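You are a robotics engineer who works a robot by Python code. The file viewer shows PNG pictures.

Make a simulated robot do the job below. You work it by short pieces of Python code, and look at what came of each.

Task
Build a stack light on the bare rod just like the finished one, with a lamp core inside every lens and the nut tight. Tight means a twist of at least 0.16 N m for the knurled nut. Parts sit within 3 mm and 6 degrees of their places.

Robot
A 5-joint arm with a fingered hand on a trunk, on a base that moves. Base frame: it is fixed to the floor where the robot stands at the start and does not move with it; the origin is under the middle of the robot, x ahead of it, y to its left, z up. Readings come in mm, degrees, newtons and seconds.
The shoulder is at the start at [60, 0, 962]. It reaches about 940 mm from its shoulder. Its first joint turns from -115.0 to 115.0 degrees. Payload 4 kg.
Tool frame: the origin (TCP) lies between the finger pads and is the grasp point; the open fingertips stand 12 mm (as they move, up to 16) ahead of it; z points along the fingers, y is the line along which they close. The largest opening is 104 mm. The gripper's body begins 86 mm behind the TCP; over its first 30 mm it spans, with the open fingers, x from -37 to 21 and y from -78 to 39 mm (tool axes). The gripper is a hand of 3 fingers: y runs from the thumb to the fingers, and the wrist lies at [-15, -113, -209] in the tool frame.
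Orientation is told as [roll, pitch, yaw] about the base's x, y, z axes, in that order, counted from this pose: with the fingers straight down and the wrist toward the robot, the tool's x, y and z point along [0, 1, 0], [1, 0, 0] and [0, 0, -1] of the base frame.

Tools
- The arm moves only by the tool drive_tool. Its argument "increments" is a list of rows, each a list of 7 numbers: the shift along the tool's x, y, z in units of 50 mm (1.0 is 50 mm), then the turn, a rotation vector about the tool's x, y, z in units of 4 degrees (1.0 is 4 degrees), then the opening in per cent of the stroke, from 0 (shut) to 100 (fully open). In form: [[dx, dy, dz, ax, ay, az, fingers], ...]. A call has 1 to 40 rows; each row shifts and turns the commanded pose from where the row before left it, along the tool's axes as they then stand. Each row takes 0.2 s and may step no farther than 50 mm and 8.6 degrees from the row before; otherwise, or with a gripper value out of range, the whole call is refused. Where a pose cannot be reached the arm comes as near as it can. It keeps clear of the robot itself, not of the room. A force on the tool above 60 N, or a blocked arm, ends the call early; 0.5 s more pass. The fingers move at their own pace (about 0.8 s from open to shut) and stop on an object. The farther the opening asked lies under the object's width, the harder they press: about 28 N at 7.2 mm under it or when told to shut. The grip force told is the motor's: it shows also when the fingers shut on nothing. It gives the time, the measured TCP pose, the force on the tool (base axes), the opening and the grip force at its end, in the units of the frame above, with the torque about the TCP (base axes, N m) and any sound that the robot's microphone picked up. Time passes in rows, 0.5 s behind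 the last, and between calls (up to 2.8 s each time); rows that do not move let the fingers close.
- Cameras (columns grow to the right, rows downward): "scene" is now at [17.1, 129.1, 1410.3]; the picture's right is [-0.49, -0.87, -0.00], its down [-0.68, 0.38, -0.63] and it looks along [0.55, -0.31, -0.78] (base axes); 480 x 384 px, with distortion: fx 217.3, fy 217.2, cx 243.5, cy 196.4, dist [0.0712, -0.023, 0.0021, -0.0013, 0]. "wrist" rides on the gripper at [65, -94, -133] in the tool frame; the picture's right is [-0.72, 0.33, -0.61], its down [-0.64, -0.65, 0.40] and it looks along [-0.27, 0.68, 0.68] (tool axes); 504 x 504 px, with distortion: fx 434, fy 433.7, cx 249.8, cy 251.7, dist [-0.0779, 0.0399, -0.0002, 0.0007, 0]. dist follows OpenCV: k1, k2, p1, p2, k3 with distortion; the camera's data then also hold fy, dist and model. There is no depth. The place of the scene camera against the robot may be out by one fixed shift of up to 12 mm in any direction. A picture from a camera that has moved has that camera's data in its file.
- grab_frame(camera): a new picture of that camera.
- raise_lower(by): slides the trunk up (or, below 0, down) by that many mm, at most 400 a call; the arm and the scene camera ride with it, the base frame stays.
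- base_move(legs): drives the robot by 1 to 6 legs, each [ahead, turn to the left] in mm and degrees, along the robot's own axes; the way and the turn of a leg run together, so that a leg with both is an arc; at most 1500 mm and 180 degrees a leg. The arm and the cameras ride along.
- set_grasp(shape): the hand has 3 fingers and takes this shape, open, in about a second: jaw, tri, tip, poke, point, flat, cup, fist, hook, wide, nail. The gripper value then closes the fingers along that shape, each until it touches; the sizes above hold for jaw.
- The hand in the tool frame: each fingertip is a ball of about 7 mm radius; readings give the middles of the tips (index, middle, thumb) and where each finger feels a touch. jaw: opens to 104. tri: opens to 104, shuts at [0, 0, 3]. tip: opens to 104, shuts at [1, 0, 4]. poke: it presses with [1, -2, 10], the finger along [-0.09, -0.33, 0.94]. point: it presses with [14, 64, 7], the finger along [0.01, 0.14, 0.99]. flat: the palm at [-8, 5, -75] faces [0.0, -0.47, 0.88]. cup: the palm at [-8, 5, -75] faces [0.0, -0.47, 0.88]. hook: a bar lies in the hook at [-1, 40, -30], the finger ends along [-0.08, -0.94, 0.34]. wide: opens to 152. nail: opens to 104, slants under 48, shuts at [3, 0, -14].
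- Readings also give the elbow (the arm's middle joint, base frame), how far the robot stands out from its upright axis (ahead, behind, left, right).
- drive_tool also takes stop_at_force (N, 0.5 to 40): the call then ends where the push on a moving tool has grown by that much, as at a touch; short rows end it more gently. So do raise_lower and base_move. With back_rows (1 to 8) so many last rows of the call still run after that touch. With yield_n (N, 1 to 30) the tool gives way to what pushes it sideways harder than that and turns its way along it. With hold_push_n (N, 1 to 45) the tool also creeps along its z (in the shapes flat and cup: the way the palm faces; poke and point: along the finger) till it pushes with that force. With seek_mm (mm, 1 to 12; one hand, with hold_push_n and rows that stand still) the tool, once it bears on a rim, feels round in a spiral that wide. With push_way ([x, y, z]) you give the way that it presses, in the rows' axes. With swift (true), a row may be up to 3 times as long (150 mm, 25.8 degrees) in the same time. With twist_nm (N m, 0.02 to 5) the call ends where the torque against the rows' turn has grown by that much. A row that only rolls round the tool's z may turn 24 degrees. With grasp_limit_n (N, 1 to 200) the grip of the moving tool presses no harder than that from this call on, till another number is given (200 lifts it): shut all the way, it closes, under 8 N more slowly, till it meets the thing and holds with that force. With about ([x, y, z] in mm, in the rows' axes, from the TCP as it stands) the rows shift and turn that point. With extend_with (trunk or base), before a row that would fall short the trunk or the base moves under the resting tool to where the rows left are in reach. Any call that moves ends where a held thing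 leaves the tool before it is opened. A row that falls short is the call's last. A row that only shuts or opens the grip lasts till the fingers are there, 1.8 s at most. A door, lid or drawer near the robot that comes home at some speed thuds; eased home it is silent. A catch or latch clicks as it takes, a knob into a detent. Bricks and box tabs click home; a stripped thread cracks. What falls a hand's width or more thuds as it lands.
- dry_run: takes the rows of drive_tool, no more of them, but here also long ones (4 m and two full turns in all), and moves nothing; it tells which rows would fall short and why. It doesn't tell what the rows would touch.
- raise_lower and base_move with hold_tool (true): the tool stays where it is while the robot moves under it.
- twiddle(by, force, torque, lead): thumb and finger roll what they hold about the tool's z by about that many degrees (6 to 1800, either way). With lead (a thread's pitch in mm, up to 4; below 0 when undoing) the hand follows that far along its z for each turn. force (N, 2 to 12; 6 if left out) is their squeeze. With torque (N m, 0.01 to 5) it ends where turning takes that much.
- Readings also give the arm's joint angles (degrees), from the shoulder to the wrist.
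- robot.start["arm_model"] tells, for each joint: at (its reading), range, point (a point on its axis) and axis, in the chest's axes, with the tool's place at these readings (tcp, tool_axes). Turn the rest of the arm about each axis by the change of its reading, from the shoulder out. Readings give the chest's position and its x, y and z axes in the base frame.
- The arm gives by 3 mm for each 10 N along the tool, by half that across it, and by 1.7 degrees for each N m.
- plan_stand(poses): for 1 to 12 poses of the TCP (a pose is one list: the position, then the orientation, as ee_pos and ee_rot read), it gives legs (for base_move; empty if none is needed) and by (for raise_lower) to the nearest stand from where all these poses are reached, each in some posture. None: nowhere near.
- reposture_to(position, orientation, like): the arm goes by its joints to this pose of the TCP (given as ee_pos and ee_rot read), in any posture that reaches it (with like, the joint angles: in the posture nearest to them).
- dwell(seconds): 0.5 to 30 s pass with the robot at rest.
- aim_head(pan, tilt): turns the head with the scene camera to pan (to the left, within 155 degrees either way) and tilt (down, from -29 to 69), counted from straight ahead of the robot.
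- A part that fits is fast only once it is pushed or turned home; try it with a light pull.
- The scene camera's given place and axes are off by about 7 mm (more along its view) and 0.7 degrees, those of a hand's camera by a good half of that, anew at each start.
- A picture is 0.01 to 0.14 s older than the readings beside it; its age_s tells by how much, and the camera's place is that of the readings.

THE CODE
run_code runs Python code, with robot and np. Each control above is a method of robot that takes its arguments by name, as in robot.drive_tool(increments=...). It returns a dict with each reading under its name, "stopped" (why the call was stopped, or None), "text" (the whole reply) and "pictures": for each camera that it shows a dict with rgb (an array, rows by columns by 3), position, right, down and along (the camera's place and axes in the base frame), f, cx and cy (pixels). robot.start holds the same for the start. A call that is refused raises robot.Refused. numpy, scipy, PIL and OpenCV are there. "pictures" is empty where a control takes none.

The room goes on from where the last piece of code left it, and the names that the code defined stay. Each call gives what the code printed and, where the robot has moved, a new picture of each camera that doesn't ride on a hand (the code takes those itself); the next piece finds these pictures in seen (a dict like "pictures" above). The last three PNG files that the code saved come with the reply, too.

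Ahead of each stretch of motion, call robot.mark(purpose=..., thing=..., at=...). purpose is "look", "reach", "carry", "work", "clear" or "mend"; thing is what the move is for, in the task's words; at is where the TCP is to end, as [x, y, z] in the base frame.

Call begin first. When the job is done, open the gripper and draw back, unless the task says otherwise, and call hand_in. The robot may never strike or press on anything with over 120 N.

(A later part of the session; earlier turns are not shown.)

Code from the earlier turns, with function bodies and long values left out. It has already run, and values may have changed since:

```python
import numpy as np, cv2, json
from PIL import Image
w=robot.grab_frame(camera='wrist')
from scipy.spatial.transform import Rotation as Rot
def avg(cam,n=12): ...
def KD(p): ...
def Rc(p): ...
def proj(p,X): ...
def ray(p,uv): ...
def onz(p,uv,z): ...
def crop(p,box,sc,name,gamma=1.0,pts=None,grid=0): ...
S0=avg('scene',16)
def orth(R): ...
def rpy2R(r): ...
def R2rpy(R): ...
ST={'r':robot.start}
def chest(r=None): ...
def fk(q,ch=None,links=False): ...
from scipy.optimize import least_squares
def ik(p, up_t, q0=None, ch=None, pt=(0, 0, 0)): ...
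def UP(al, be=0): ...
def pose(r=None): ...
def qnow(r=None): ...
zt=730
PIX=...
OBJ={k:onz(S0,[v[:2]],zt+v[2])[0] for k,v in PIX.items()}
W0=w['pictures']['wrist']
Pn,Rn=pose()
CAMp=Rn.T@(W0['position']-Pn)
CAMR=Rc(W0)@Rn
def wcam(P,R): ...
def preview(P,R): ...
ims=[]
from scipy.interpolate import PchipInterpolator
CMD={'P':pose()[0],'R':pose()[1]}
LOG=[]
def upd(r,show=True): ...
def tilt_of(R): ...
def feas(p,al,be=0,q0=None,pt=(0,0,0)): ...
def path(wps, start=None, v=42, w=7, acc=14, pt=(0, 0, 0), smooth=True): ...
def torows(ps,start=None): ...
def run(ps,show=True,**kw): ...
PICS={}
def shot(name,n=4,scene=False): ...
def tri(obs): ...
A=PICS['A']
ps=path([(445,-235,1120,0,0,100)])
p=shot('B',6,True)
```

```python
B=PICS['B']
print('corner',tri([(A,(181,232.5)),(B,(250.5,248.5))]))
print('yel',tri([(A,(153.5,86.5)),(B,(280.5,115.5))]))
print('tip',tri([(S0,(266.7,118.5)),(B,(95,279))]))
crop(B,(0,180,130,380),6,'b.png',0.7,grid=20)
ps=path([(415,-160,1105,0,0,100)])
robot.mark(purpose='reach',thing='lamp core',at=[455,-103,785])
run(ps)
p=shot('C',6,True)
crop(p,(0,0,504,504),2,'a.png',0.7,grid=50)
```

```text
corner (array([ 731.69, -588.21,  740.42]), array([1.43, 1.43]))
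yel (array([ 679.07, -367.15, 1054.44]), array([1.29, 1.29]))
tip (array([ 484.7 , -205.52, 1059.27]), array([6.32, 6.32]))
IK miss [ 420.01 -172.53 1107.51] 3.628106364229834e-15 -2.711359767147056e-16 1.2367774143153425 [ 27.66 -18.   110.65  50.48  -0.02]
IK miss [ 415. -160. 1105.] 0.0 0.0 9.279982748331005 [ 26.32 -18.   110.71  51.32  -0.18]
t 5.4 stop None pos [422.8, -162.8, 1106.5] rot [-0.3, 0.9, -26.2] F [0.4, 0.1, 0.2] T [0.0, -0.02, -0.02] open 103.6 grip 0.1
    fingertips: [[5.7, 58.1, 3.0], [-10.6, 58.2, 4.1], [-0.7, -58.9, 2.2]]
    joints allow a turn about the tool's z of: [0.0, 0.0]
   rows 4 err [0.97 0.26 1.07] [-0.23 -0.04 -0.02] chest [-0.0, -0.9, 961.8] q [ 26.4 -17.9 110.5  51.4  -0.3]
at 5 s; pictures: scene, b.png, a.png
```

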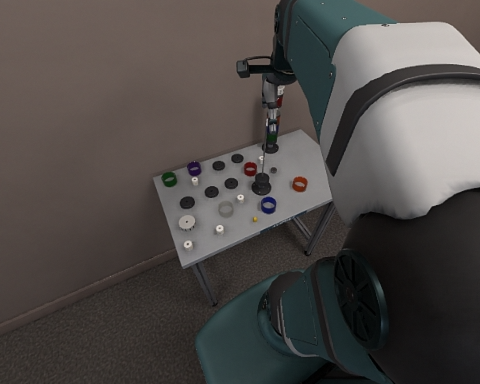

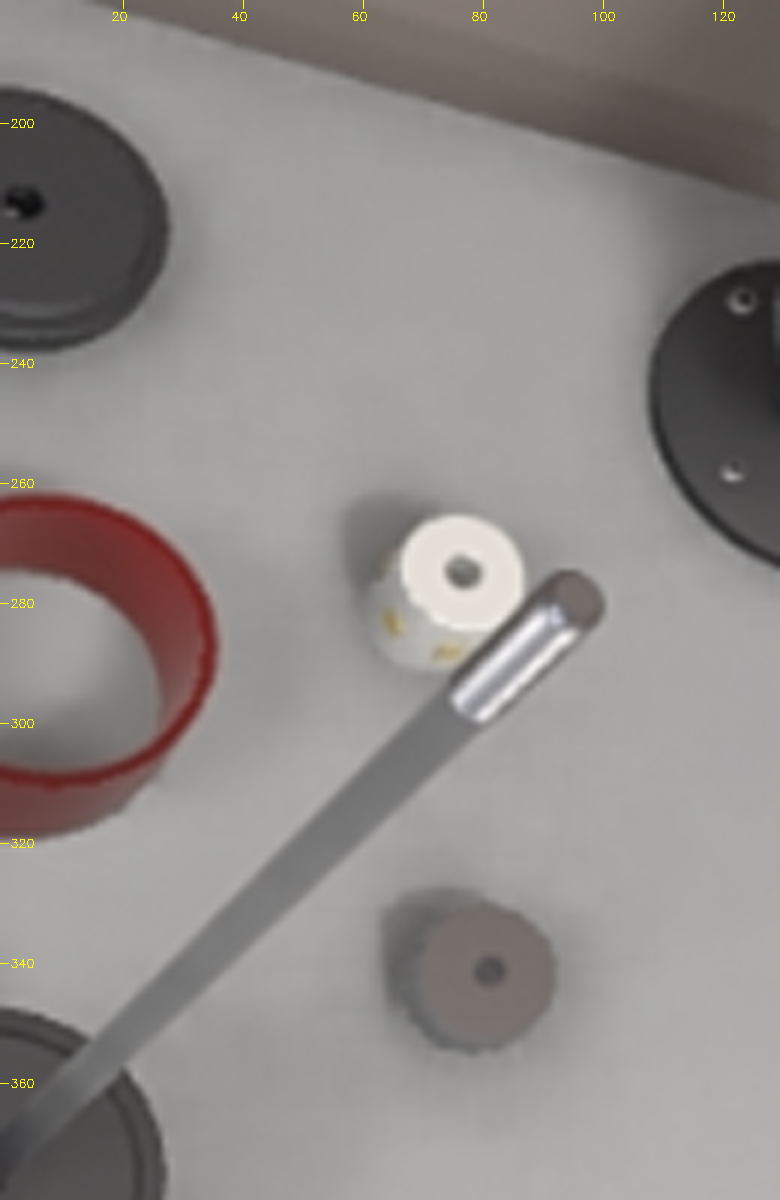

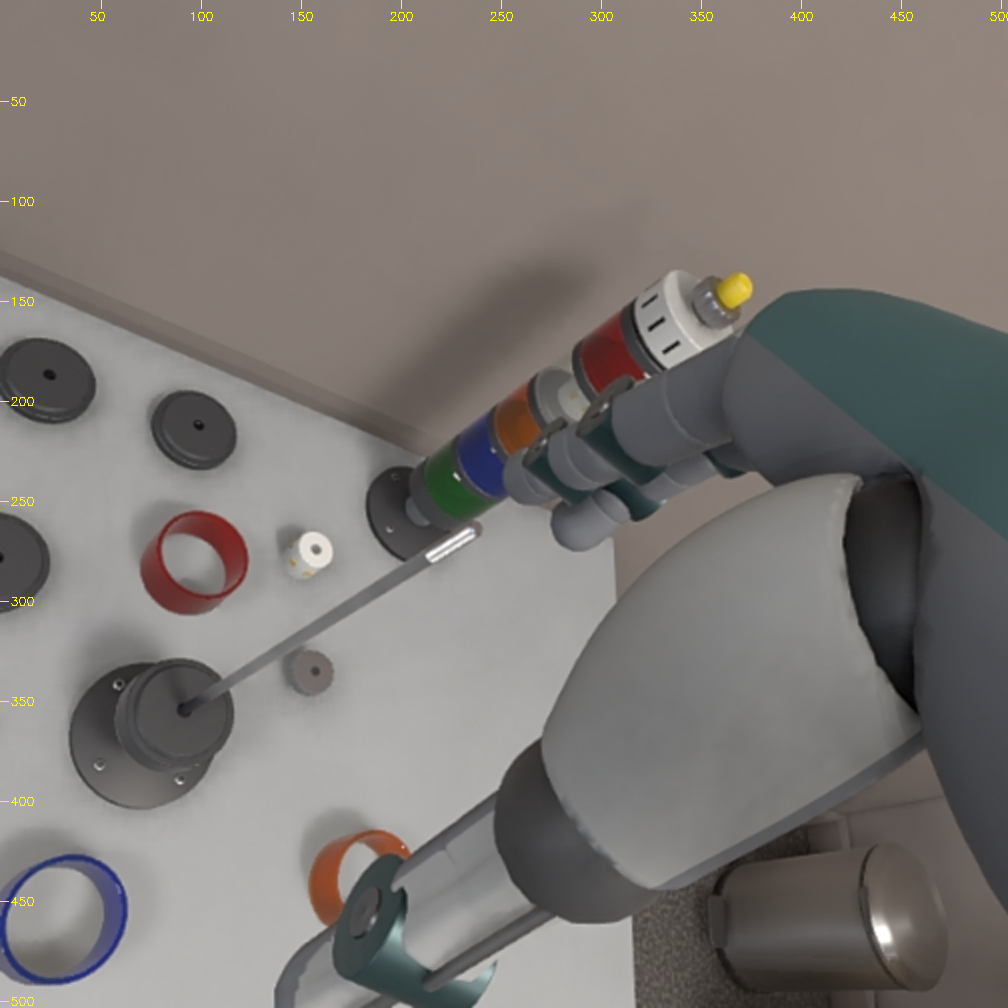

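```python
def feas(p,al,be=0,q0=None,pt=(0,0,0)):
    q,e=ik(np.array(p,float),UP(al,be),q0,pt=pt)
    if e>0.3: raise RuntimeError(f'IK miss {p} {al} {be} {e} {q}')
    P,R=fk(q); return P,R,q
ps=path([(440,-115,1075,0,0,100),(440,-75,990,0,0,100)])
robot.mark(purpose='reach',thing='lamp core',at=[475,-110,770])
run(ps)
p=shot('D',6,True)
crop(p,(0,0,504,504),2,'a.png',0.7,grid=50)
crop(PICS['C'],(20,240,260,420),5,'b.png',0.6,grid=20)
```

```text
Traceback (most recent call last):
  File "code9", line 6, in <module>
    ps=path([(440,-115,1075,0,0,100),(440,-75,990,0,0,100)])
  File "code6", line 40, in path
    Pp,Rr,q=feas(x[:3],x[3],x[4],q,pt); out.append((Pp,Rr,float(np.clip(x[5],0,100))))
            ~~~~^^^^^^^^^^^^^^^^^^^^^^
  File "code9", line 4, in feas
    if e>0.3: raise RuntimeError(f'IK miss {p} {al} {be} {e} {q}')
              ^^^^^^^^^^^^^^^^^^^^^^^^^^^^^^^^^^^^^^^^^^^^^^^^^^^^
RuntimeError: IK miss [ 427.   -151.78 1100.72] -0.0792744547600854 -0.7425510128460099 0.9724671367542823 [ 24.53 -18.   111.51  50.32  -0.14]
at 5 s; pictures: none, as the robot has not moved
```

```python
ps=path([(448,-115,1075,0,0,100),(440,-75,990,0,0,100)])
robot.mark(purpose='reach',thing='lamp core',at=[475,-110,770])
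run(ps)
p=shot('D',6,True)
crop(p,(0,0,504,504),2,'a.png',0.7,grid=50)
crop(PICS['C'],(20,240,260,420),5,'b.png',0.6,grid=20)
```

```text
Traceback (most recent call last):
  File "code10", line 2, in <module>
    ps=path([(448,-115,1075,0,0,100),(440,-75,990,0,0,100)])
  File "code6", line 40, in path
    Pp,Rr,q=feas(x[:3],x[3],x[4],q,pt); out.append((Pp,Rr,float(np.clip(x[5],0,100))))
            ~~~~^^^^^^^^^^^^^^^^^^^^^^
  File "code9", line 4, in feas
    if e>0.3: raise RuntimeError(f'IK miss {p} {al} {be} {e} {q}')
              ^^^^^^^^^^^^^^^^^^^^^^^^^^^^^^^^^^^^^^^^^^^^^^^^^^^^
RuntimeError: IK miss [ 446.12  -86.36 1028.43] 0.0 0.0 0.6809729469649282 [ 14.68 -18.   123.44  37.61  -0.  ]
at 5 s; pictures: none, as the robot has not moved
```

```python
ps=path([(456,-115,1078,0,0,100),(456,-80,980,0,0,100)])
robot.mark(purpose='reach',thing='lamp core',at=[475,-110,770])
run(ps)
p=shot('D',6,True)
crop(p,(0,0,504,504),2,'a.png',0.7,grid=50)
crop(PICS['C'],(20,240,260,420),5,'b.png',0.6,grid=20)
```

```text
t 7.2 stop None pos [454.8, -78.3, 981.2] rot [0.2, 0.2, -13.7] F [-0.1, 0.5, 0.3] T [0.0, -0.02, -0.02] open 103.8 grip 0.0
    fingertips: [[5.7, 58.1, 3.0], [-10.6, 58.2, 4.1], [-0.7, -58.9, 2.2]]
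    joints allow a turn about the tool's z of: [0.0, 0.0]
   rows 7 err [-1.2  1.7  1.2] [ 0.24  0.15 -0.23] chest [-0.1, -0.8, 961.8] q [ 13.5 -14.8 128.5  29.5   0.3]
at 7 s; pictures: scene, a.png, b.png
```

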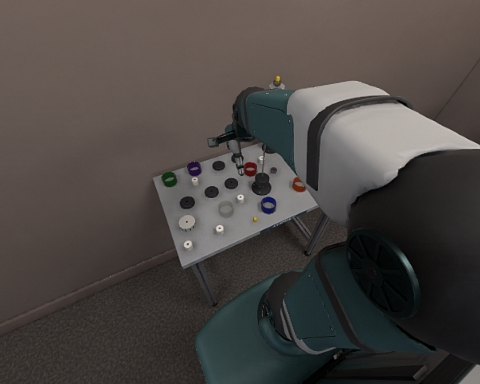

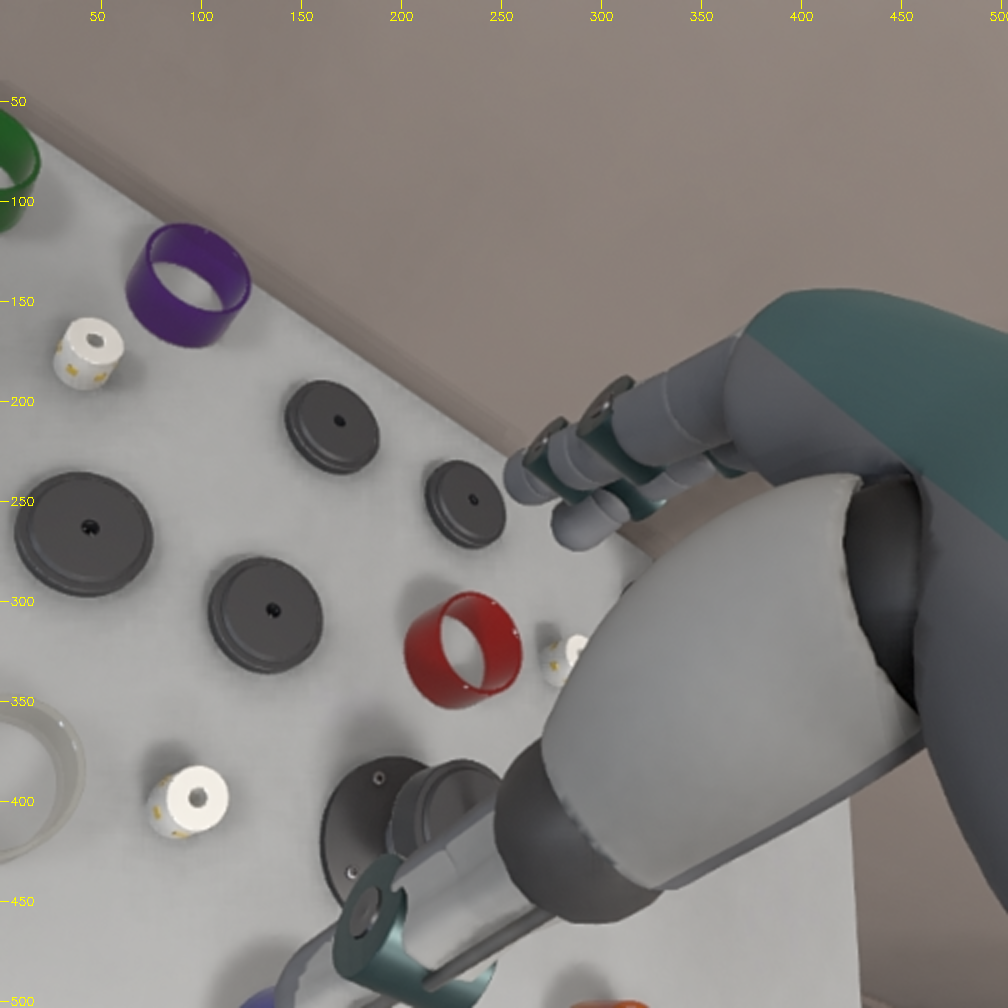

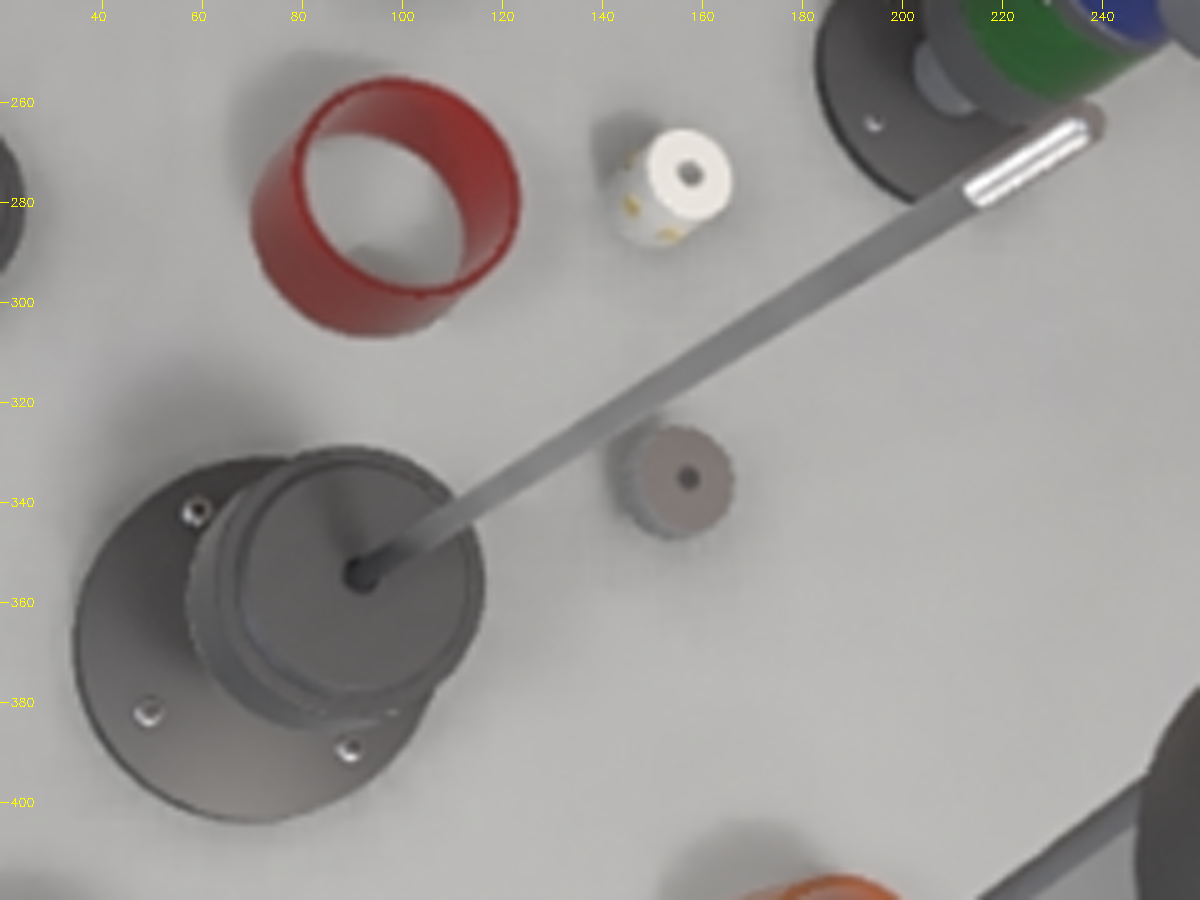

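```python
PICS['S0']=S0
def blob(p,uv,r=4,sign=-1,it=3):
    g=p['rgb'].mean(2); u,v=uv
    for _ in range(it):
        yy,xx=np.mgrid[0:g.shape[0],0:g.shape[1]]; d=np.hypot(xx-u,yy-v)
        ring=(d>r)&(d<r+1.5); m=d<=r
        w=np.clip(sign*(g-np.median(g[ring])),0,None)*m; w=np.clip(np.minimum(w,0.6*w.max())-0.15*w.max(),0,None)
        u,v=(w*xx).sum()/w.sum(),(w*yy).sum()/w.sum()
    return (round(u,2),round(v,2))
OBS={
'corner':{'S0':(300.3,128.5),'A':(181.3,232.7),'B':(250.5,248.5)},
'ms1':{'A':(21.7,229.5),'B':(123,229.3),'C':(197,238)},
'ms2':{'A':(21.5,262.6),'B':(121.6,258),'C':(194.3,264.3),'S0':(268.3,150)},
'ms3':{'A':(58.7,265.3),'B':(151,265),'S0':(276,147.8)},
'c5':{'B':(76.7,274.7),'C':(157.5,274.3)},
'nut':{'B':(81,341.3),'C':(157.2,335.2)},
'd5':{'B':(3.5,213.3),'C':(99,212),'D':(236.5,249),'S0':(237,157)},
'd4':{'C':(24,186.5),'D':(169,210),'S0':(218,164)},
'd3':{'D':(135.5,304),'S0':(231,181.8)},
'd2':{'D':(44.5,263),'S0':(211,190.3)},
'c3':{'D':(98,398),'S0':(240,196.5)},
'c4':{'D':(47,169.5),'S0':(194.2,179)},
'rs1':{'C':(58.9,341.7),'D':(188.5,388),'S0':(253.5,184)},
'rs2':{'C':(49.4,381.8),'D':(175,436),'S0':(259.2,191.7)},
'rs3':{'C':(89.6,389.1),'B':(4.5,411),'S0':(268.2,188)},
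'tip':{'B':(95.3,279.2),'C':(237.3,263.6),'S0':(266.7,118.4)},
'my':{'A':(155.5,82.5),'B':(283.5,112.5),'C':(370.5,142)},
}
for k in ('c5','nut','d5','d4','d3','d2','c3','c4'):
    for c,uv in OBS[k].items():
        if uv[0]>8: OBS[k][c]=blob(PICS[c],uv,{'S0':1.6}.get(c,6.5 if k=='c3' else 4.5))
def sheet(items,h=12,sc=7,name='a.png',cols=8,gamma=.7):
    T=[]
    for lab,p,uv,*ex in items:
        im=cv2.copyMakeBorder(p['rgb'].astype(np.float32),60,60,60,60,0)
        x,y=int(round(uv[0]))+60,int(round(uv[1]))+60
        pts=[(uv[0]+60,uv[1]+60)] if not ex else np.array(ex[0])+60
        a=crop(im,(x-h,y-h,x+h+1,y+h+1),sc,None,gamma,pts=pts)
        cv2.putText(a,f'{lab} {uv[0]:.1f},{uv[1]:.1f}',(2,12),0,.4,(255,255,0),1);T.append(a)
    while len(T)%cols: T.append(T[0]*0)
    Image.fromarray(np.vstack([np.hstack(T[i:i+cols]) for i in range(0,len(T),cols)])).save(name)
sheet([(k+c,PICS[c],uv) for k in OBS for c,uv in OBS[k].items()])
crop(PICS['D'],(0,220,180,430),6,'b.png',0.5,grid=20)
```

```text
at 7 s; pictures: a.png, b.png
```

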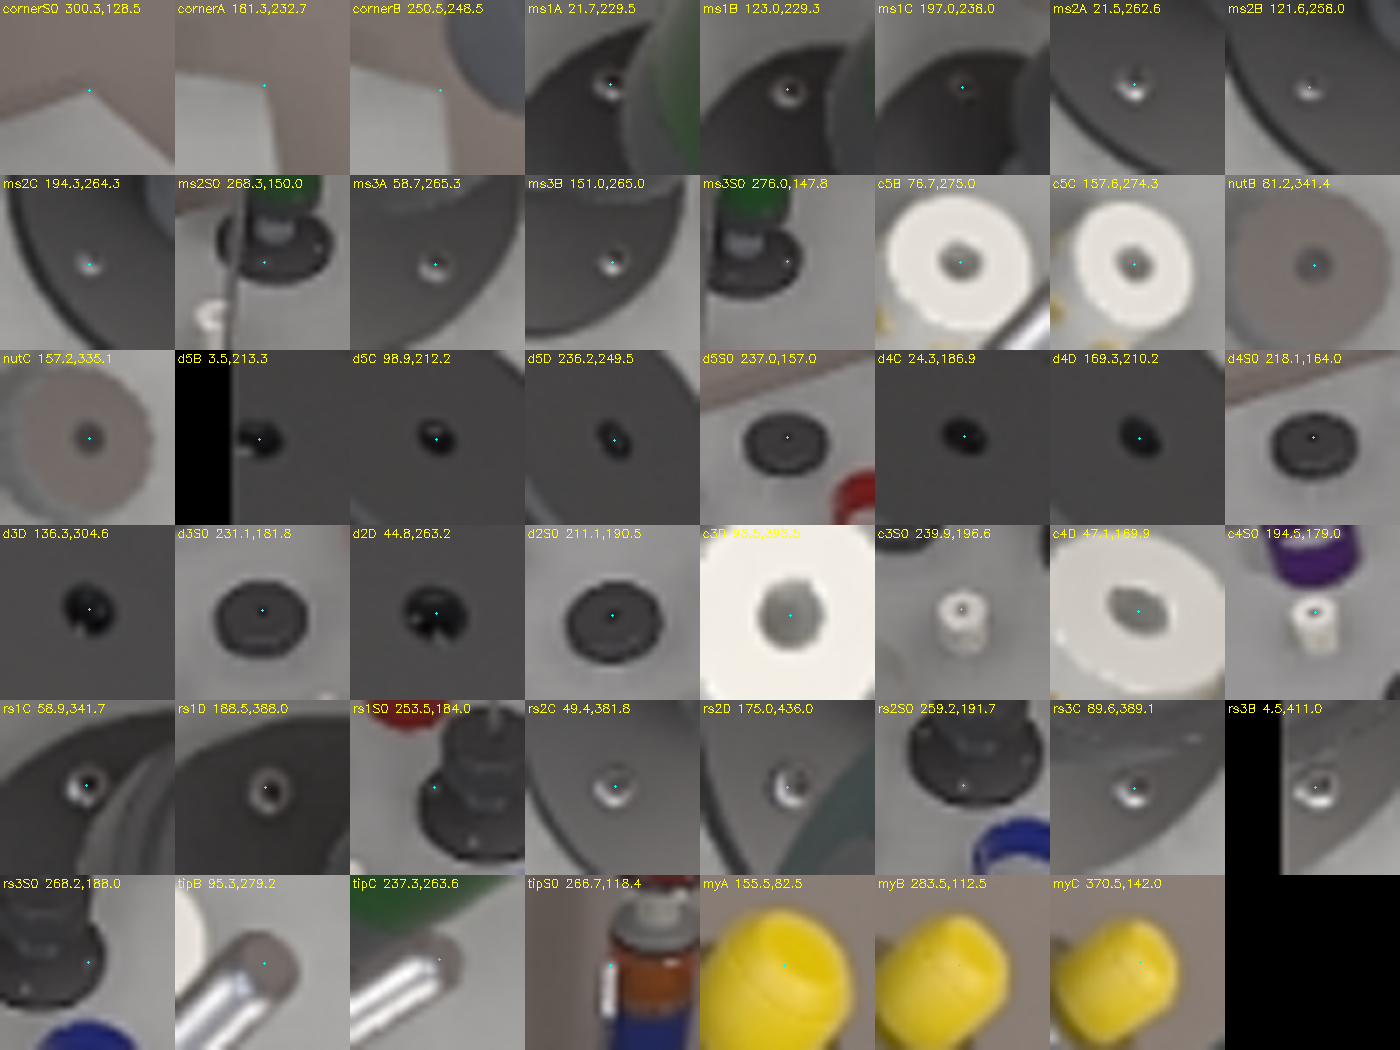

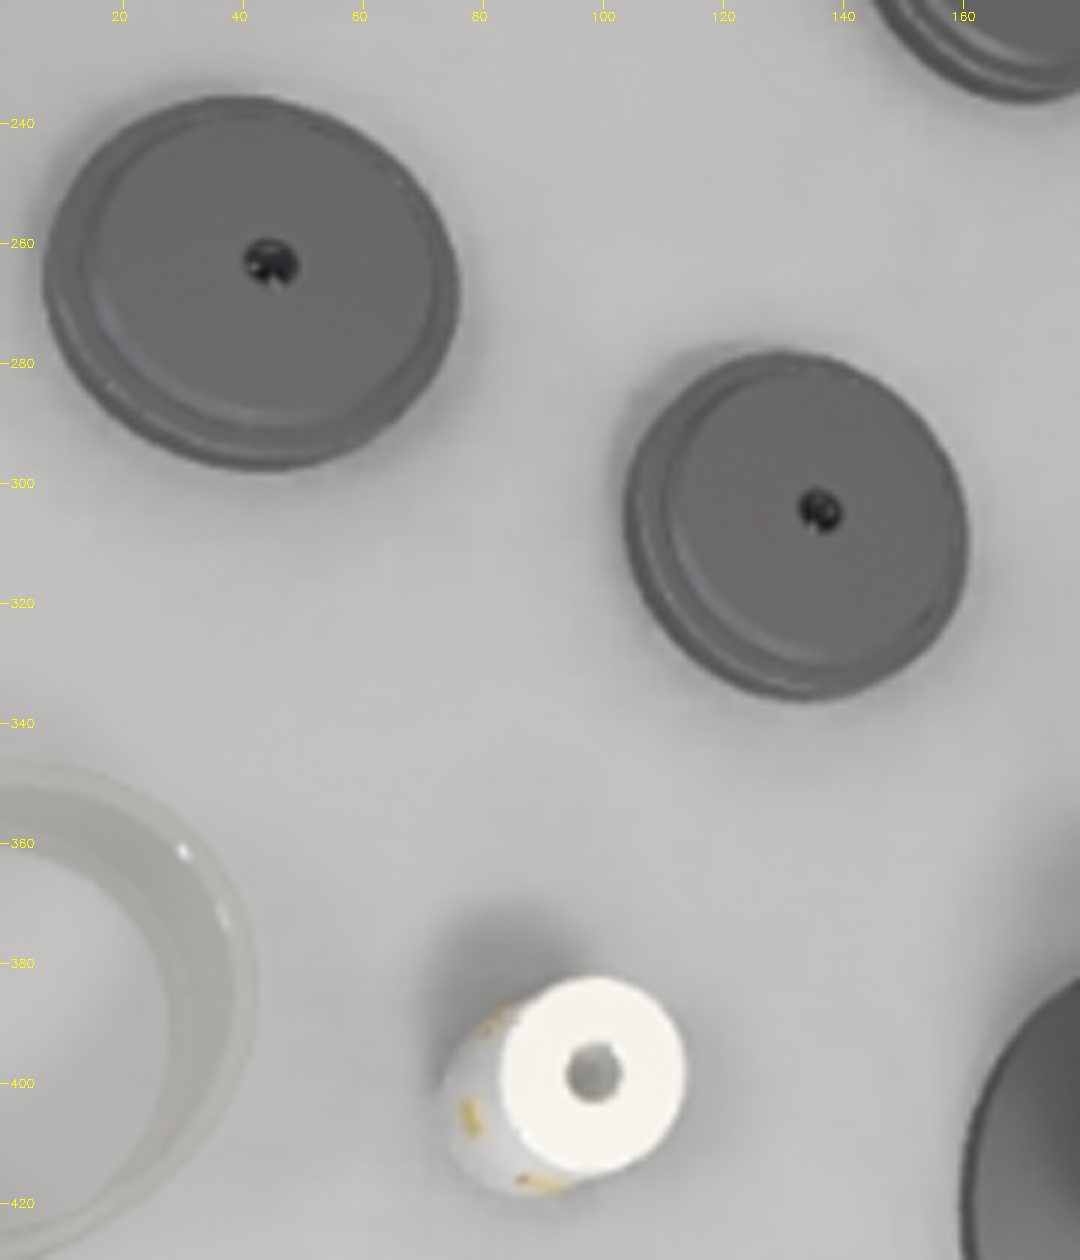

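```python
OBS['my']={'A':(157.0,80.0),'B':(284.9,110.0),'C':(372.2,140.3)}
OBS['tip']={'B':(95.3,279.2),'C':(237.3,263.6),'S0':(266.7,118.0)}
OBS['rs1'].update(C=(59.1,341.7),D=(189,388.4)); OBS['rs2'].update(D=(175.9,436)); OBS['corner']['S0']=(300.3,128.6)
# nominal mount from the views
ms=[];mr=[]
for k in 'ABCD':
    p=PICS[k];P,R=p['pose'];ms.append(R.T@(p['position']-P));mr.append(Rc(p)@R)
print(np.array(ms)); print([Rot.from_matrix(m@mr[0].T).as_rotvec(degrees=True) for m in mr])
CAMp=np.mean(ms,0);CAMR=orth(np.mean(mr,0))
CAL={'w':np.zeros(6),'s':np.zeros(6)}
def cal(p,w=None,s=None,dv=None):
    d=dict(p)
    if p['rgb'].shape[0]==504:
        w=CAL['w'] if w is None else w
        Rw=Rc(p); Rt=(CAMR.T@Rw).T   # tool axes in base, from the picture's data
        pos=p['position']+Rt@w[:3]; M=Rot.from_rotvec(w[3:],degrees=True).as_matrix()@Rw
    else:
        s=CAL['s'] if s is None else s
        pos=p['position']+s[:3]; M=Rot.from_rotvec(s[3:],degrees=True).as_matrix()@Rc(p)
    if dv is not None:
        pos=pos+dv[:3]; M=Rot.from_rotvec(dv[3:],degrees=True).as_matrix()@M
    d['position']=pos; d['right'],d['down'],d['along']=M; return d
def tcam(w=None):
    w=CAL['w'] if w is None else w
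    d=dict(W0); d['position']=CAMp+w[:3]; d['right'],d['down'],d['along']=Rot.from_rotvec(w[3:],degrees=True).as_matrix()@CAMR; return d
TOBS=[]
EQZ=[('d2','d3'),('d3','d4'),('d4','d5'),('c3','c4'),('c4','c5'),('rs1','rs2'),('rs2','rs3'),('ms1','ms2'),('ms2','ms3'),('rs1','ms1')]
PTS={}
def bundle(verbose=True):
    names=list(OBS); views=sorted({c for k in OBS for c in OBS[k] if c[0]!='S'})
    X0=[PTS[k] if k in PTS else tri([(cal(PICS[c]),uv) for c,uv in OBS[k].items()])[0] for k in names]
    x0=np.r_[CAL['w'],CAL['s'],np.zeros(6*len(views)),np.ravel(X0)]
    byv={}
    for i,k in enumerate(names):
        for c,uv in OBS[k].items(): byv.setdefault(c,[]).append((i,uv))
    def f(x,rep=False):
        w,s=x[:6],x[6:12];dv=x[12:12+6*len(views)].reshape(-1,6);X=x[12+6*len(views):].reshape(-1,3)
        r=[w[:3]/3,w[3:]/.4,s[:3]/8,s[3:]/.7,(dv/[.25,.25,.25,.05,.05,.05]).ravel()]
        for c,l in byv.items():
            cam=cal(PICS[c],w,s,dv[views.index(c)] if c in views else None)
            e=proj(cam,X[[i for i,_ in l]])-np.array([u for _,u in l]); r.append(e.ravel()/.3)
            if rep: print(c,'rms',np.sqrt((e**2).mean()).round(2),'worst',names[l[np.abs(e).max(1).argmax()][0]],np.abs(e).max().round(2))
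        for a,b in EQZ: r.append([(X[names.index(a),2]-X[names.index(b),2])/.2])
        for Xt,uv,sg in TOBS:
            e=proj(tcam(w),Xt)[0]-uv; r.append(e/sg)
            if rep: print('tool pt',Xt,e)
        return np.concatenate(r)
    s=least_squares(f,x0,loss='soft_l1',f_scale=2); x=s.x
    CAL['w'],CAL['s']=x[:6],x[6:12]; X=x[12+6*len(views):].reshape(-1,3)
    sd=np.sqrt(np.diag(np.linalg.inv(s.jac.T@s.jac)))
    for k,v in zip(names,X): PTS[k]=v
    if verbose:
        f(x,True); print('w',x[:6],sd[:6]);print('s',x[6:12],sd[6:12])
        for k,v,e in zip(names,X,sd[12+6*len(views):].reshape(-1,3)): print(k,v,e)
bundle()
def sph(cam,X,r,n=40):
    d=np.array(X)-cam['position'];D=np.linalg.norm(d);d/=D;a=np.cross(d,[.3,.5,.8]);a/=np.linalg.norm(a);b=np.cross(d,a)
    t=np.linspace(0,2*np.pi,n,endpoint=False)[:,None]; return proj(cam,X+r*(a*np.cos(t)+b*np.sin(t))*D/np.sqrt(D*D-r*r))
crop(PICS['D'],(240,200,340,290),10,'a.png',0.6,grid=10,pts=np.vstack([sph(tcam(),np.array(x),7) for x in ST['r']['fingertips'][:2]]))
```

```text
[[  63.43  -93.95 -132.25]
 [  64.12  -94.56 -131.51]
 [  63.57  -94.13 -133.07]
 [  64.15  -93.91 -132.75]]
[array([0., 0., 0.]), array([ 0.  , -0.11, -0.06]), array([ 0.05,  0.07, -0.11]), array([ 0.18, -0.1 , -0.02])]
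S0 rms 0.16 worst ms3 0.35
A rms 0.17 worst ms1 0.36
B rms 0.15 worst ms2 0.35
C rms 0.11 worst rs1 0.24
D rms 0.05 worst rs1 0.16
w [-1.17  1.43 -0.08 -0.14 -0.25  0.5 ] [2.49 2.66 2.82 0.26 0.21 0.22]
s [-0.08  1.92  1.7   0.39  0.73  0.21] [3.25 3.18 3.67 0.23 0.26 0.25]
corner [ 733.66 -593.87  740.9 ] [6.22 5.91 6.24]
ms1 [ 705.36 -350.79  753.1 ] [4.83 3.74 3.96]
ms2 [ 660.83 -349.36  753.09] [4.53 3.55 3.96]
ms3 [ 659.48 -392.89  753.08] [4.55 3.65 3.97]
c5 [ 619.29 -285.81  769.2 ] [4.27 3.35 4.52]
nut [ 542.31 -298.5   758.35] [4.02 3.28 5.34]
d5 [ 688.24 -199.69  756.78] [4.54 3.38 3.98]
d4 [ 686.85 -106.58  756.79] [4.66 3.35 3.98]
d3 [ 566.41 -107.58  756.79] [3.87 2.88 3.98]
d2 [563.69 -19.35 756.79] [3.96 2.97 3.99]
c3 [472.09 -99.9  769.2 ] [3.4  2.66 4.52]
c4 [641.74  17.8  769.2 ] [5.02 3.31 4.52]
rs1 [ 513.09 -183.92  753.09] [3.66 2.75 3.96]
rs2 [ 468.84 -182.23  753.06] [3.41 2.58 3.96]
rs3 [ 467.25 -225.8   753.05] [3.46 2.62 3.96]
tip [ 491.71 -205.48 1052.47] [3.1  2.63 3.23]
my [ 681.36 -369.03 1061.32] [4.26 3.53 3.48]
at 7 s; pictures: a.png
```

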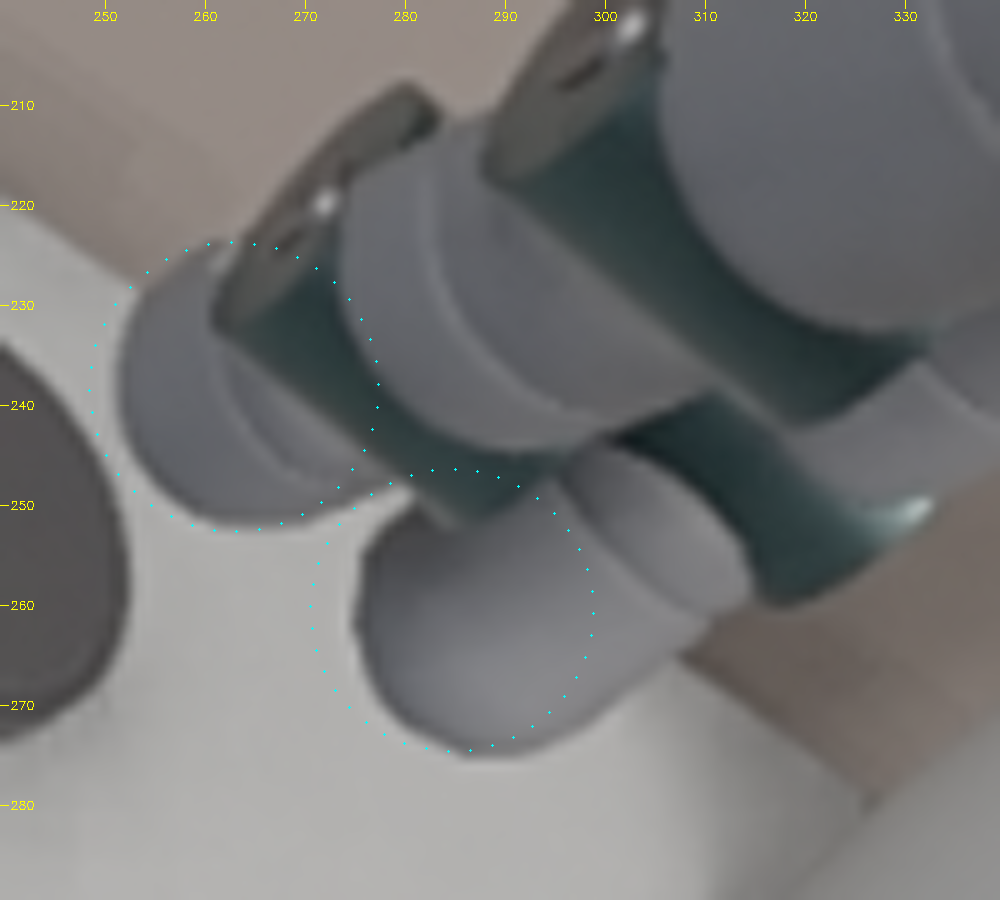

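```python
TOBS[:]=[(np.array([5.7,58.1,3.0]),np.array([265.4,238.0]),1.2),(np.array([-10.6,58.2,4.1]),np.array([289.2,261.1]),1.2)]
bundle()
from scipy.ndimage import map_coordinates, gaussian_filter
def circ(c,r,n=72,ax=(0,0,1),a0=0,a1=360):
    ax=np.array(ax,float);ax/=np.linalg.norm(ax); e1=np.array([1,0,0.])-ax*ax[0];e1/=np.linalg.norm(e1);e2=np.cross(ax,e1)
    t=np.radians(np.linspace(a0,a1,n,endpoint=False))[:,None]; return np.array(c,float)+r*(e1*np.cos(t)+e2*np.sin(t))
def edges(cam,c,r,ax=(0,0,1),a0=0,a1=360,w=3,n=60,pol=0,thr=2.0):
    X=circ(c,r,n,ax,a0,a1); u=proj(cam,X); t=proj(cam,circ(c,r,n,ax,a0+.5,a1+.5))-u; nr=np.c_[t[:,1],-t[:,0]];nr/=np.linalg.norm(nr,axis=1)[:,None]
    nr*=np.sign(((u-proj(cam,c))*nr).sum(1))[:,None]
    s=np.arange(-w-.5,w+.51,.25); P=u[:,None]+nr[:,None]*s[None,:,None]
    v=np.stack([map_coordinates(cam['rgb'][...,k],[P[...,1],P[...,0]],order=3,mode='nearest') for k in range(3)],-1)
    d=v[:,4:]-v[:,:-4]; g=np.linalg.norm(d,axis=2)/1.732 if pol==0 else pol*d.mean(2); s=s[2:-2]
    out=[]
    for i in range(n):
        j=g[i].argmax()
        if j==0 or j==len(s)-1 or g[i,j]<thr or not(1<u[i,0]<cam['rgb'].shape[1]-2 and 1<u[i,1]<cam['rgb'].shape[0]-2): continue
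        a,b,cc=g[i,j-1:j+2]; out.append(u[i]+nr[i]*(s[j]+.25*.5*(a-cc)/(a-2*b+cc-1e-9)))
    return np.array(out).reshape(-1,2)
def fitc(cam,c,r,fixr=False,ws=(4,2,1.5),**kw):
    # horizontal circle at the given height; free xy (and radius)
    c=np.array(c,float)
    for w_ in ws:
        e=edges(cam,c,r,w=w_,**kw); X=onz(cam,e,c[2])[:,:2]
        s=least_squares(lambda x:np.linalg.norm(X-x[:2],axis=1)-(r if fixr else x[2]),np.r_[c[:2],r],loss='cauchy',f_scale=.3)
        c[:2]=s.x[:2]; r=r if fixr else s.x[2]
    return c,r,np.median(np.abs(s.fun)),len(e)
D=cal(PICS['D']);C=cal(PICS['C']);Bc=cal(PICS['B']);Ac=cal(PICS['A'])
print('core top',fitc(D,PTS['c3'],12,pol=-1),'hole',fitc(D,PTS['c3'],3.6,pol=1,ws=(2,1.5)))
print('core top',fitc(D,PTS['c4'],12,pol=-1),'hole',fitc(D,PTS['c4'],3.6,pol=1,ws=(2,1.5)))
print('disc hole',fitc(D,PTS['d2'],3.6,pol=1,ws=(2,1.5)))
print('nut',fitc(C,PTS['nut'],12,ws=(2,1.5)),fitc(C,PTS['nut'],3,pol=1,ws=(2,1.5)))
print('tip',fitc(Bc,PTS['tip'],3,ws=(1.5,1)))
def cyl(cam,xy,L,n=60): return np.vstack([proj(cam,circ([xy[0],xy[1],z],r,n)) for z,r in L])
zc=PTS['c3'][2];zd=PTS['d2'][2]
crop(D,(0,220,180,430),6,'a.png',0.5,pts=np.vstack([cyl(D,PTS['c3'],[(zc,12),(zc-26,12)]),cyl(D,PTS['d2'],[(zd,21),(zd-4,25),(zd-9,25)],40)]))
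crop(D,(130,180,270,360),7,'b.png',0.5,grid=20)
```

```text
S0 rms 0.16 worst ms3 0.35
A rms 0.17 worst ms1 0.36
B rms 0.15 worst ms2 0.35
C rms 0.11 worst rs1 0.24
D rms 0.05 worst rs1 0.15
tool pt [ 5.7 58.1  3. ] [0.91 0.33]
tool pt [-10.6  58.2   4.1] [-1.11 -0.34]
w [-0.43  1.71  1.49 -0.15 -0.2   0.53] [1.18 2.12 1.77 0.25 0.18 0.18]
s [-0.09  2.22  0.55  0.41  0.78  0.25] [3.24 2.95 2.91 0.22 0.24 0.22]
corner [ 734.74 -593.15  738.63] [4.85 5.29 5.8 ]
ms1 [ 706.19 -349.92  751.  ] [3.39 2.82 3.29]
ms2 [ 661.64 -348.55  750.99] [3.1  2.68 3.29]
ms3 [ 660.32 -392.1   750.98] [3.09 2.83 3.29]
c5 [ 620.04 -285.02  767.09] [2.97 2.5  3.92]
nut [ 543.02 -297.8   756.22] [2.77 2.6  4.83]
d5 [ 689.   -198.78  754.62] [3.17 2.3  3.19]
d4 [ 687.55 -105.59  754.62] [3.37 2.08 3.19]
d3 [ 567.02 -106.72  754.62] [2.7  1.72 3.2 ]
d2 [564.23 -18.39 754.62] [2.87 1.52 3.2 ]
c3 [472.58 -99.13 767.09] [2.41 1.63 3.92]
c4 [642.31  18.88 767.09] [3.95 1.71 3.92]
rs1 [ 513.67 -183.16  750.98] [2.51 1.82 3.28]
rs2 [ 469.39 -181.52  750.96] [2.32 1.7  3.29]
rs3 [ 467.84 -225.11  750.95] [2.31 1.79 3.29]
tip [ 492.45 -204.92 1050.57] [1.68 1.9  2.3 ]
my [ 682.47 -368.5  1059.29] [2.38 2.83 2.51]
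core top (array([472.67, -99.28, 767.09]), np.float64(12.349833005036343), np.float64(0.07218753239098064), 59) hole (array([472.74, -99.22, 767.09]), np.float64(3.7917402021945303), np.float64(0.05594275978245955), 60)
core top (array([642.58,  18.67, 767.09]), np.float64(12.350580980433117), np.float64(0.0889298040485258), 59) hole (array([642.55,  18.82, 767.09]), np.float64(3.6970123360226275), np.float64(0.12899016827481313), 60)
disc hole (array([564.27, -18.39, 754.62]), np.float64(3.721179241222785), np.float64(0.07855929666877426), 57)
nut (array([ 541.96, -296.5 ,  756.22]), np.float64(13.8257748178596), np.float64(0.1526413575882959), 43) (array([ 542.42, -297.46,  756.22]), np.float64(3.015730611068226), np.float64(0.050980934769590425), 60)
tip (array([ 492.21, -205.1 , 1050.57]), np.float64(2.8523803209419514), np.float64(0.06694073221063879), 56)
at 7 s; pictures: a.png, b.png
```

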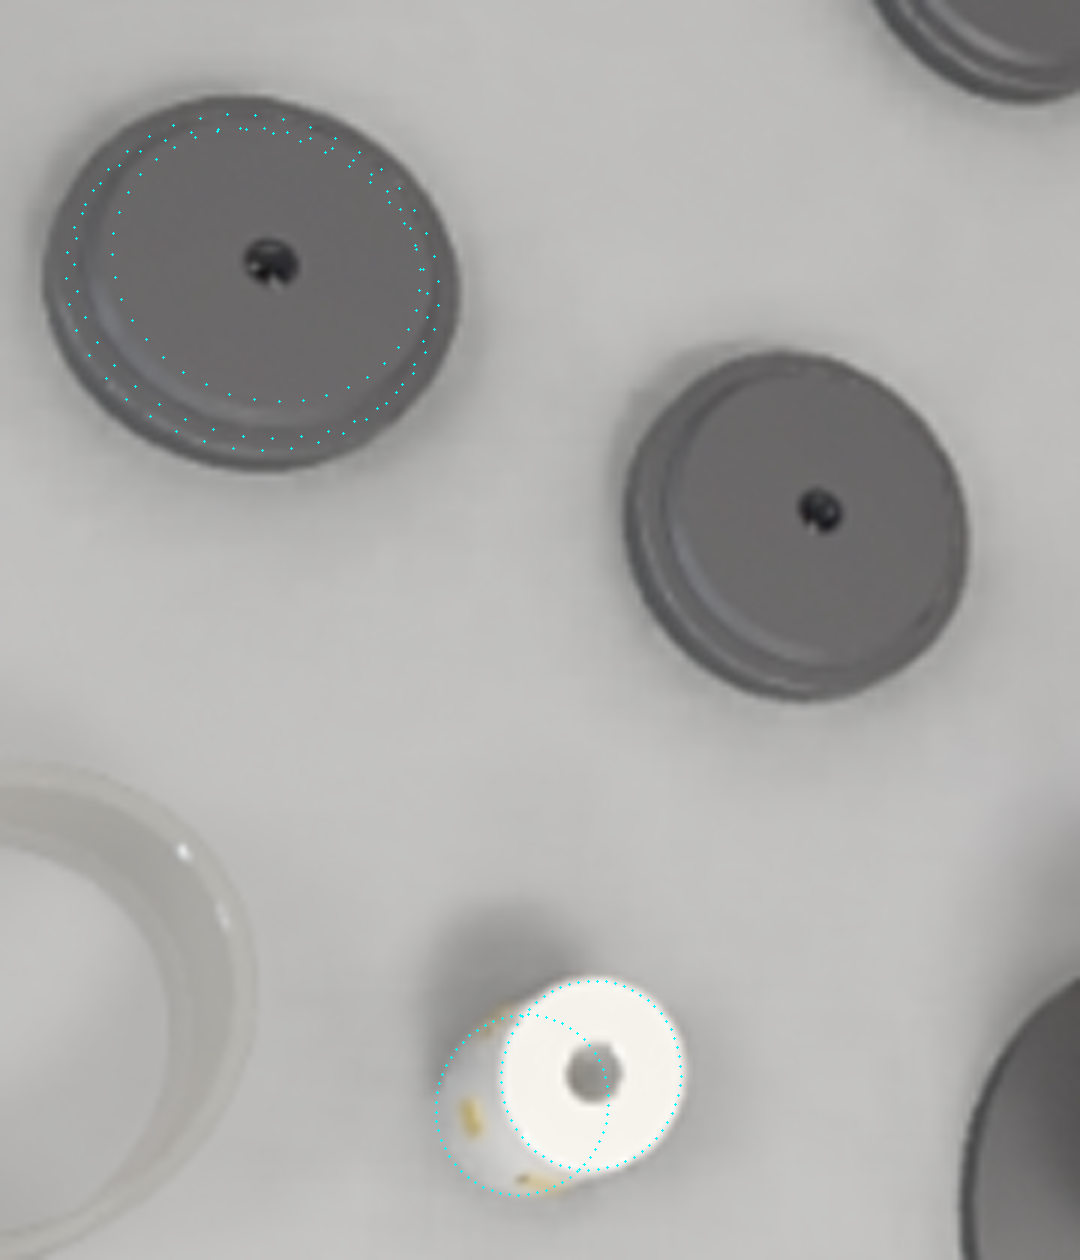

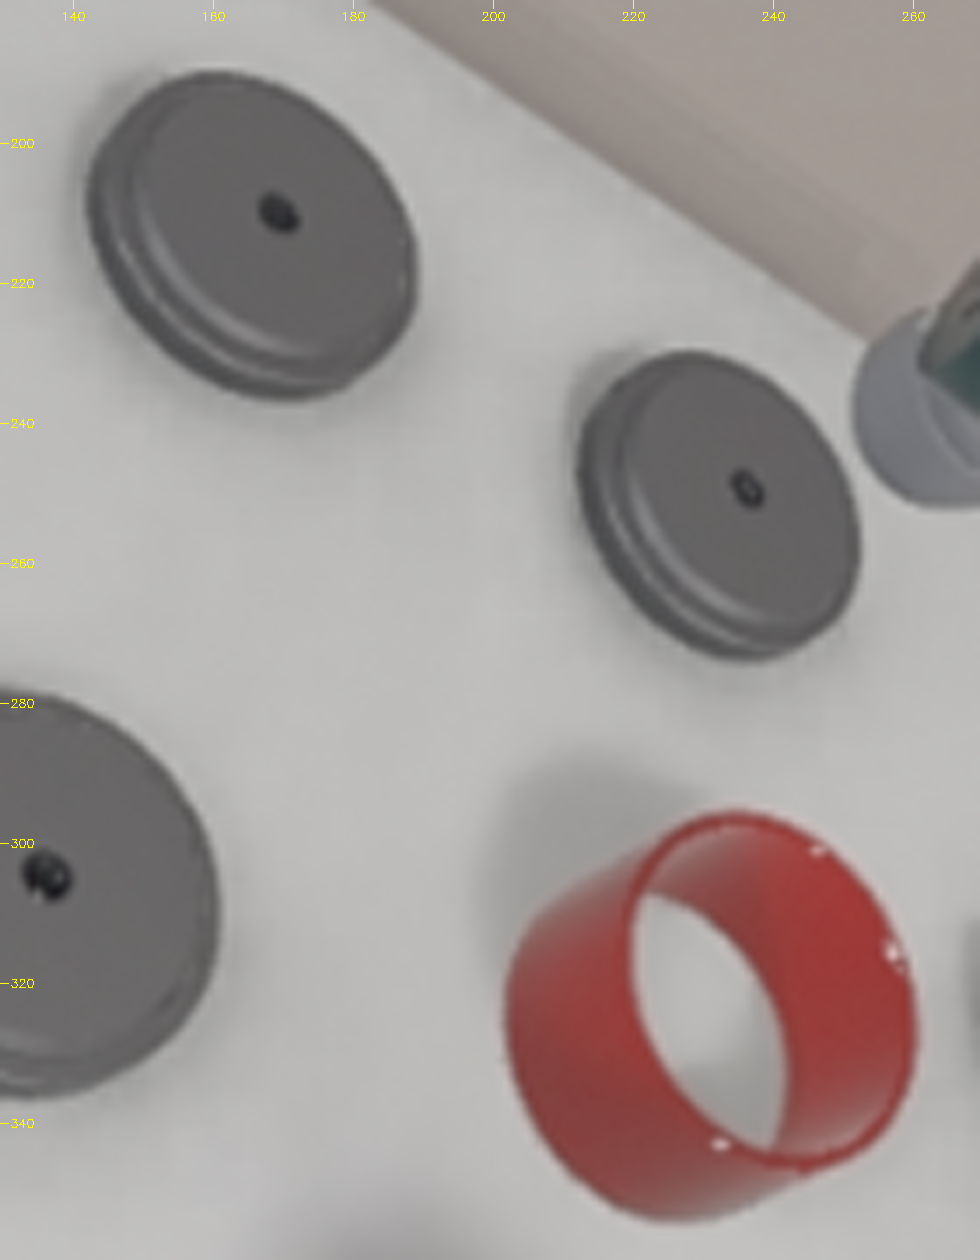

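```python
def fit3(cams,c,r,ws=(3,2,1.5),fixxy=False,**kw):
    # circle with free height, from one or more views; cams: list of (cam,a0,a1)
    x=np.r_[c,r].astype(float)
    for w_ in ws:
        E=[(cam,edges(cam,x[:3],x[3],w=w_,a0=a0,a1=a1,**kw)) for cam,a0,a1 in cams]
        def f(y):
            xy=c[:2] if fixxy else y[:2]
            return np.concatenate([np.linalg.norm(onz(cam,e,y[2])[:,:2]-xy,axis=1)-y[3] for cam,e in E])
        s=least_squares(f,x,loss='cauchy',f_scale=.3); x=s.x
    return x,np.median(np.abs(s.fun)).round(2)
red=tri([(C,(101,277)),(D,(240,321))])[0];print(red)
print('red top outer',fit3([(C,-70,70),(D,-100,30)],red,28,pol=1))
print('red bottom',fit3([(C,100,230),(D,80,220)],red-[0,0,33],28,pol=1))
print('disc flange bottom',fit3([(D,90,240)],PTS['d4']-[0,0,9],28,pol=1,fixxy=True),fit3([(D,90,240)],PTS['d5']-[0,0,9],28,pol=1,fixxy=True))
print('disc far',fit3([(D,-90,60)],PTS['d2']-[0,0,4],28,pol=1,fixxy=True),fit3([(D,-100,50)],PTS['d3']-[0,0,4],28,pol=1,fixxy=True))
print('disc boss',fit3([(D,0,360)],PTS['d2'],23,pol=-1,fixxy=True,ws=(1.5,1),thr=.5))
print('core bottom',fit3([(D,110,250)],PTS['c4']-[0,0,25],12.3,fixxy=True,ws=(2,1.5),thr=1))
rod=np.r_[(PTS['rs1'][:2]+PTS['rs3'][:2])/2];print('rod base xy',rod)
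for z in (785,790,795,800): print(z,onz(C,[(91.7,354.8)],z))
mod=(PTS['ms1'][:2]+PTS['ms3'][:2])/2; print(mod)
# unrolled side of the finished light
zs=np.arange(1070,740,-.25); out=[]
for cam in (Ac,Bc):
    a=np.arctan2(*(cam['position'][:2]-mod)[::-1]); th=a+np.radians(np.linspace(-60,60,200))
    X=np.stack([mod[0]+28*np.cos(th)[None]+0*zs[:,None],mod[1]+28*np.sin(th)[None]+0*zs[:,None],zs[:,None]+0*th[None]],-1)
    u=proj(cam,X.reshape(-1,3)).reshape(len(zs),-1,2).astype(np.float32)
    out.append(cv2.remap(cam['rgb'],u[...,0],u[...,1],cv2.INTER_CUBIC))
o=np.ascontiguousarray((np.clip(np.hstack(out)/255,0,1)**.6*255).astype(np.uint8))
for z in range(750,1070,10): cv2.putText(o,f'-{z}',(180,int((1070-z)*4)+4),0,.4,(255,255,0),1)
Image.fromarray(o).save('a.png')
crop(D,(150,370,260,460),9,'b.png',0.5,grid=20,pts=cyl(D,rod,[(790,28),(794,24)],40))
```

```text
[ 589.7  -208.75  776.78]
red top outer (array([ 591.25, -209.86,  775.49,   27.21]), np.float64(0.11))
red bottom (array([ 591.44, -210.38,  744.91,   28.41]), np.float64(0.15))
Traceback (most recent call last):
  File "code15", line 10, in fit3
    s=least_squares(f,x,loss='cauchy',f_scale=.3); x=s.x
  File "code15", line 9, in f
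    return np.concatenate([np.linalg.norm(onz(cam,e,y[2])[:,:2]-xy,axis=1)-y[3] for cam,e in E])
                                          ~~~^^^^^^^^^^^^
  File "code2", line 25, in onz
    d=ray(p,uv); t=(z-p['position'][2])/d[:,2]; return p['position']+d*t[:,None]
  File "code2", line 22, in ray
    n=cv2.undistortPoints(uv,K,D).reshape(-1,2)
      ~~~~~~~~~~~~~~~~~~~^^^^^^^^
cv2.error: OpenCV(4.12.0) /io/opencv/modules/calib3d/src/undistort.dispatch.cpp:347: error: (-215:Assertion failed) CV_IS_MAT(_src) && CV_IS_MAT(_dst) && (_src->rows == 1 || _src->cols == 1) && (_dst->rows == 1 || _dst->cols == 1) && _src->cols + _src->rows - 1 == _dst->rows + _dst->cols - 1 && (CV_MAT_TYPE(_src->type) == CV_32FC2 || CV_MAT_TYPE(_src->type) == CV_64FC2) && (CV_MAT_TYPE(_dst->type) == CV_32FC2 || CV_MAT_TYPE(_dst->type) == CV_64FC2) in function 'cvUndistortPointsInternal'
at 7 s; pictures: none, as the robot has not moved
```

```python
rod=np.r_[(PTS['rs1'][:2]+PTS['rs3'][:2])/2];print('rod base xy',rod)
for z in (785,790,795,800): print(z,onz(C,[(91.7,354.8)],z))
mod=(PTS['ms1'][:2]+PTS['ms3'][:2])/2; print(mod)
zs=np.arange(1070,740,-.25); out=[]
for cam in (Ac,Bc):
    a=np.arctan2(*(cam['position'][:2]-mod)[::-1]); th=a+np.radians(np.linspace(-60,60,200))
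    X=np.stack([mod[0]+28*np.cos(th)[None]+0*zs[:,None],mod[1]+28*np.sin(th)[None]+0*zs[:,None],zs[:,None]+0*th[None]],-1)
    u=proj(cam,X.reshape(-1,3)).reshape(len(zs),-1,2).astype(np.float32)
    out.append(cv2.remap(cam['rgb'],u[...,0],u[...,1],cv2.INTER_CUBIC))
o=np.ascontiguousarray((np.clip(np.hstack(out)/255,0,1)**.6*255).astype(np.uint8))
for z in range(750,1070,10): cv2.putText(o,f'-{z}',(180,int((1070-z)*4)+4),0,.4,(255,255,0),1)
Image.fromarray(o).save('a.png')
a=crop(D,(150,370,260,460),6,None,0.5,grid=20,pts=cyl(D,rod,[(790,28),(794,24)],40))
b=crop(D,(140,185,250,275),6,None,0.5,grid=20,pts=np.vstack([cyl(D,PTS[k],[(zd,23),(zd-4,28),(zd-9,28)],30) for k in('d4','d5')]))
c=crop(C,(25,320,135,410),6,None,0.5,grid=20,pts=cyl(C,rod,[(790,28),(794,24)],40))
d=crop(D,(0,225,110,315),6,None,0.5,grid=20,pts=np.vstack([cyl(D,PTS[k],[(zd,23),(zd-4,28),(zd-9,28)],30) for k in('d2',)]))
Image.fromarray(np.vstack([np.hstack([a,b]),np.hstack([c,d])])).save('b.png')
```

```text
rod base xy [ 490.75 -204.14]
785 [[ 495.67 -210.18  785.  ]]
790 [[ 494.28 -208.59  790.  ]]
795 [[ 492.9 -207.   795. ]]
800 [[ 491.51 -205.41  800.  ]]
[ 683.25 -371.01]
at 7 s; pictures: a.png, b.png
```

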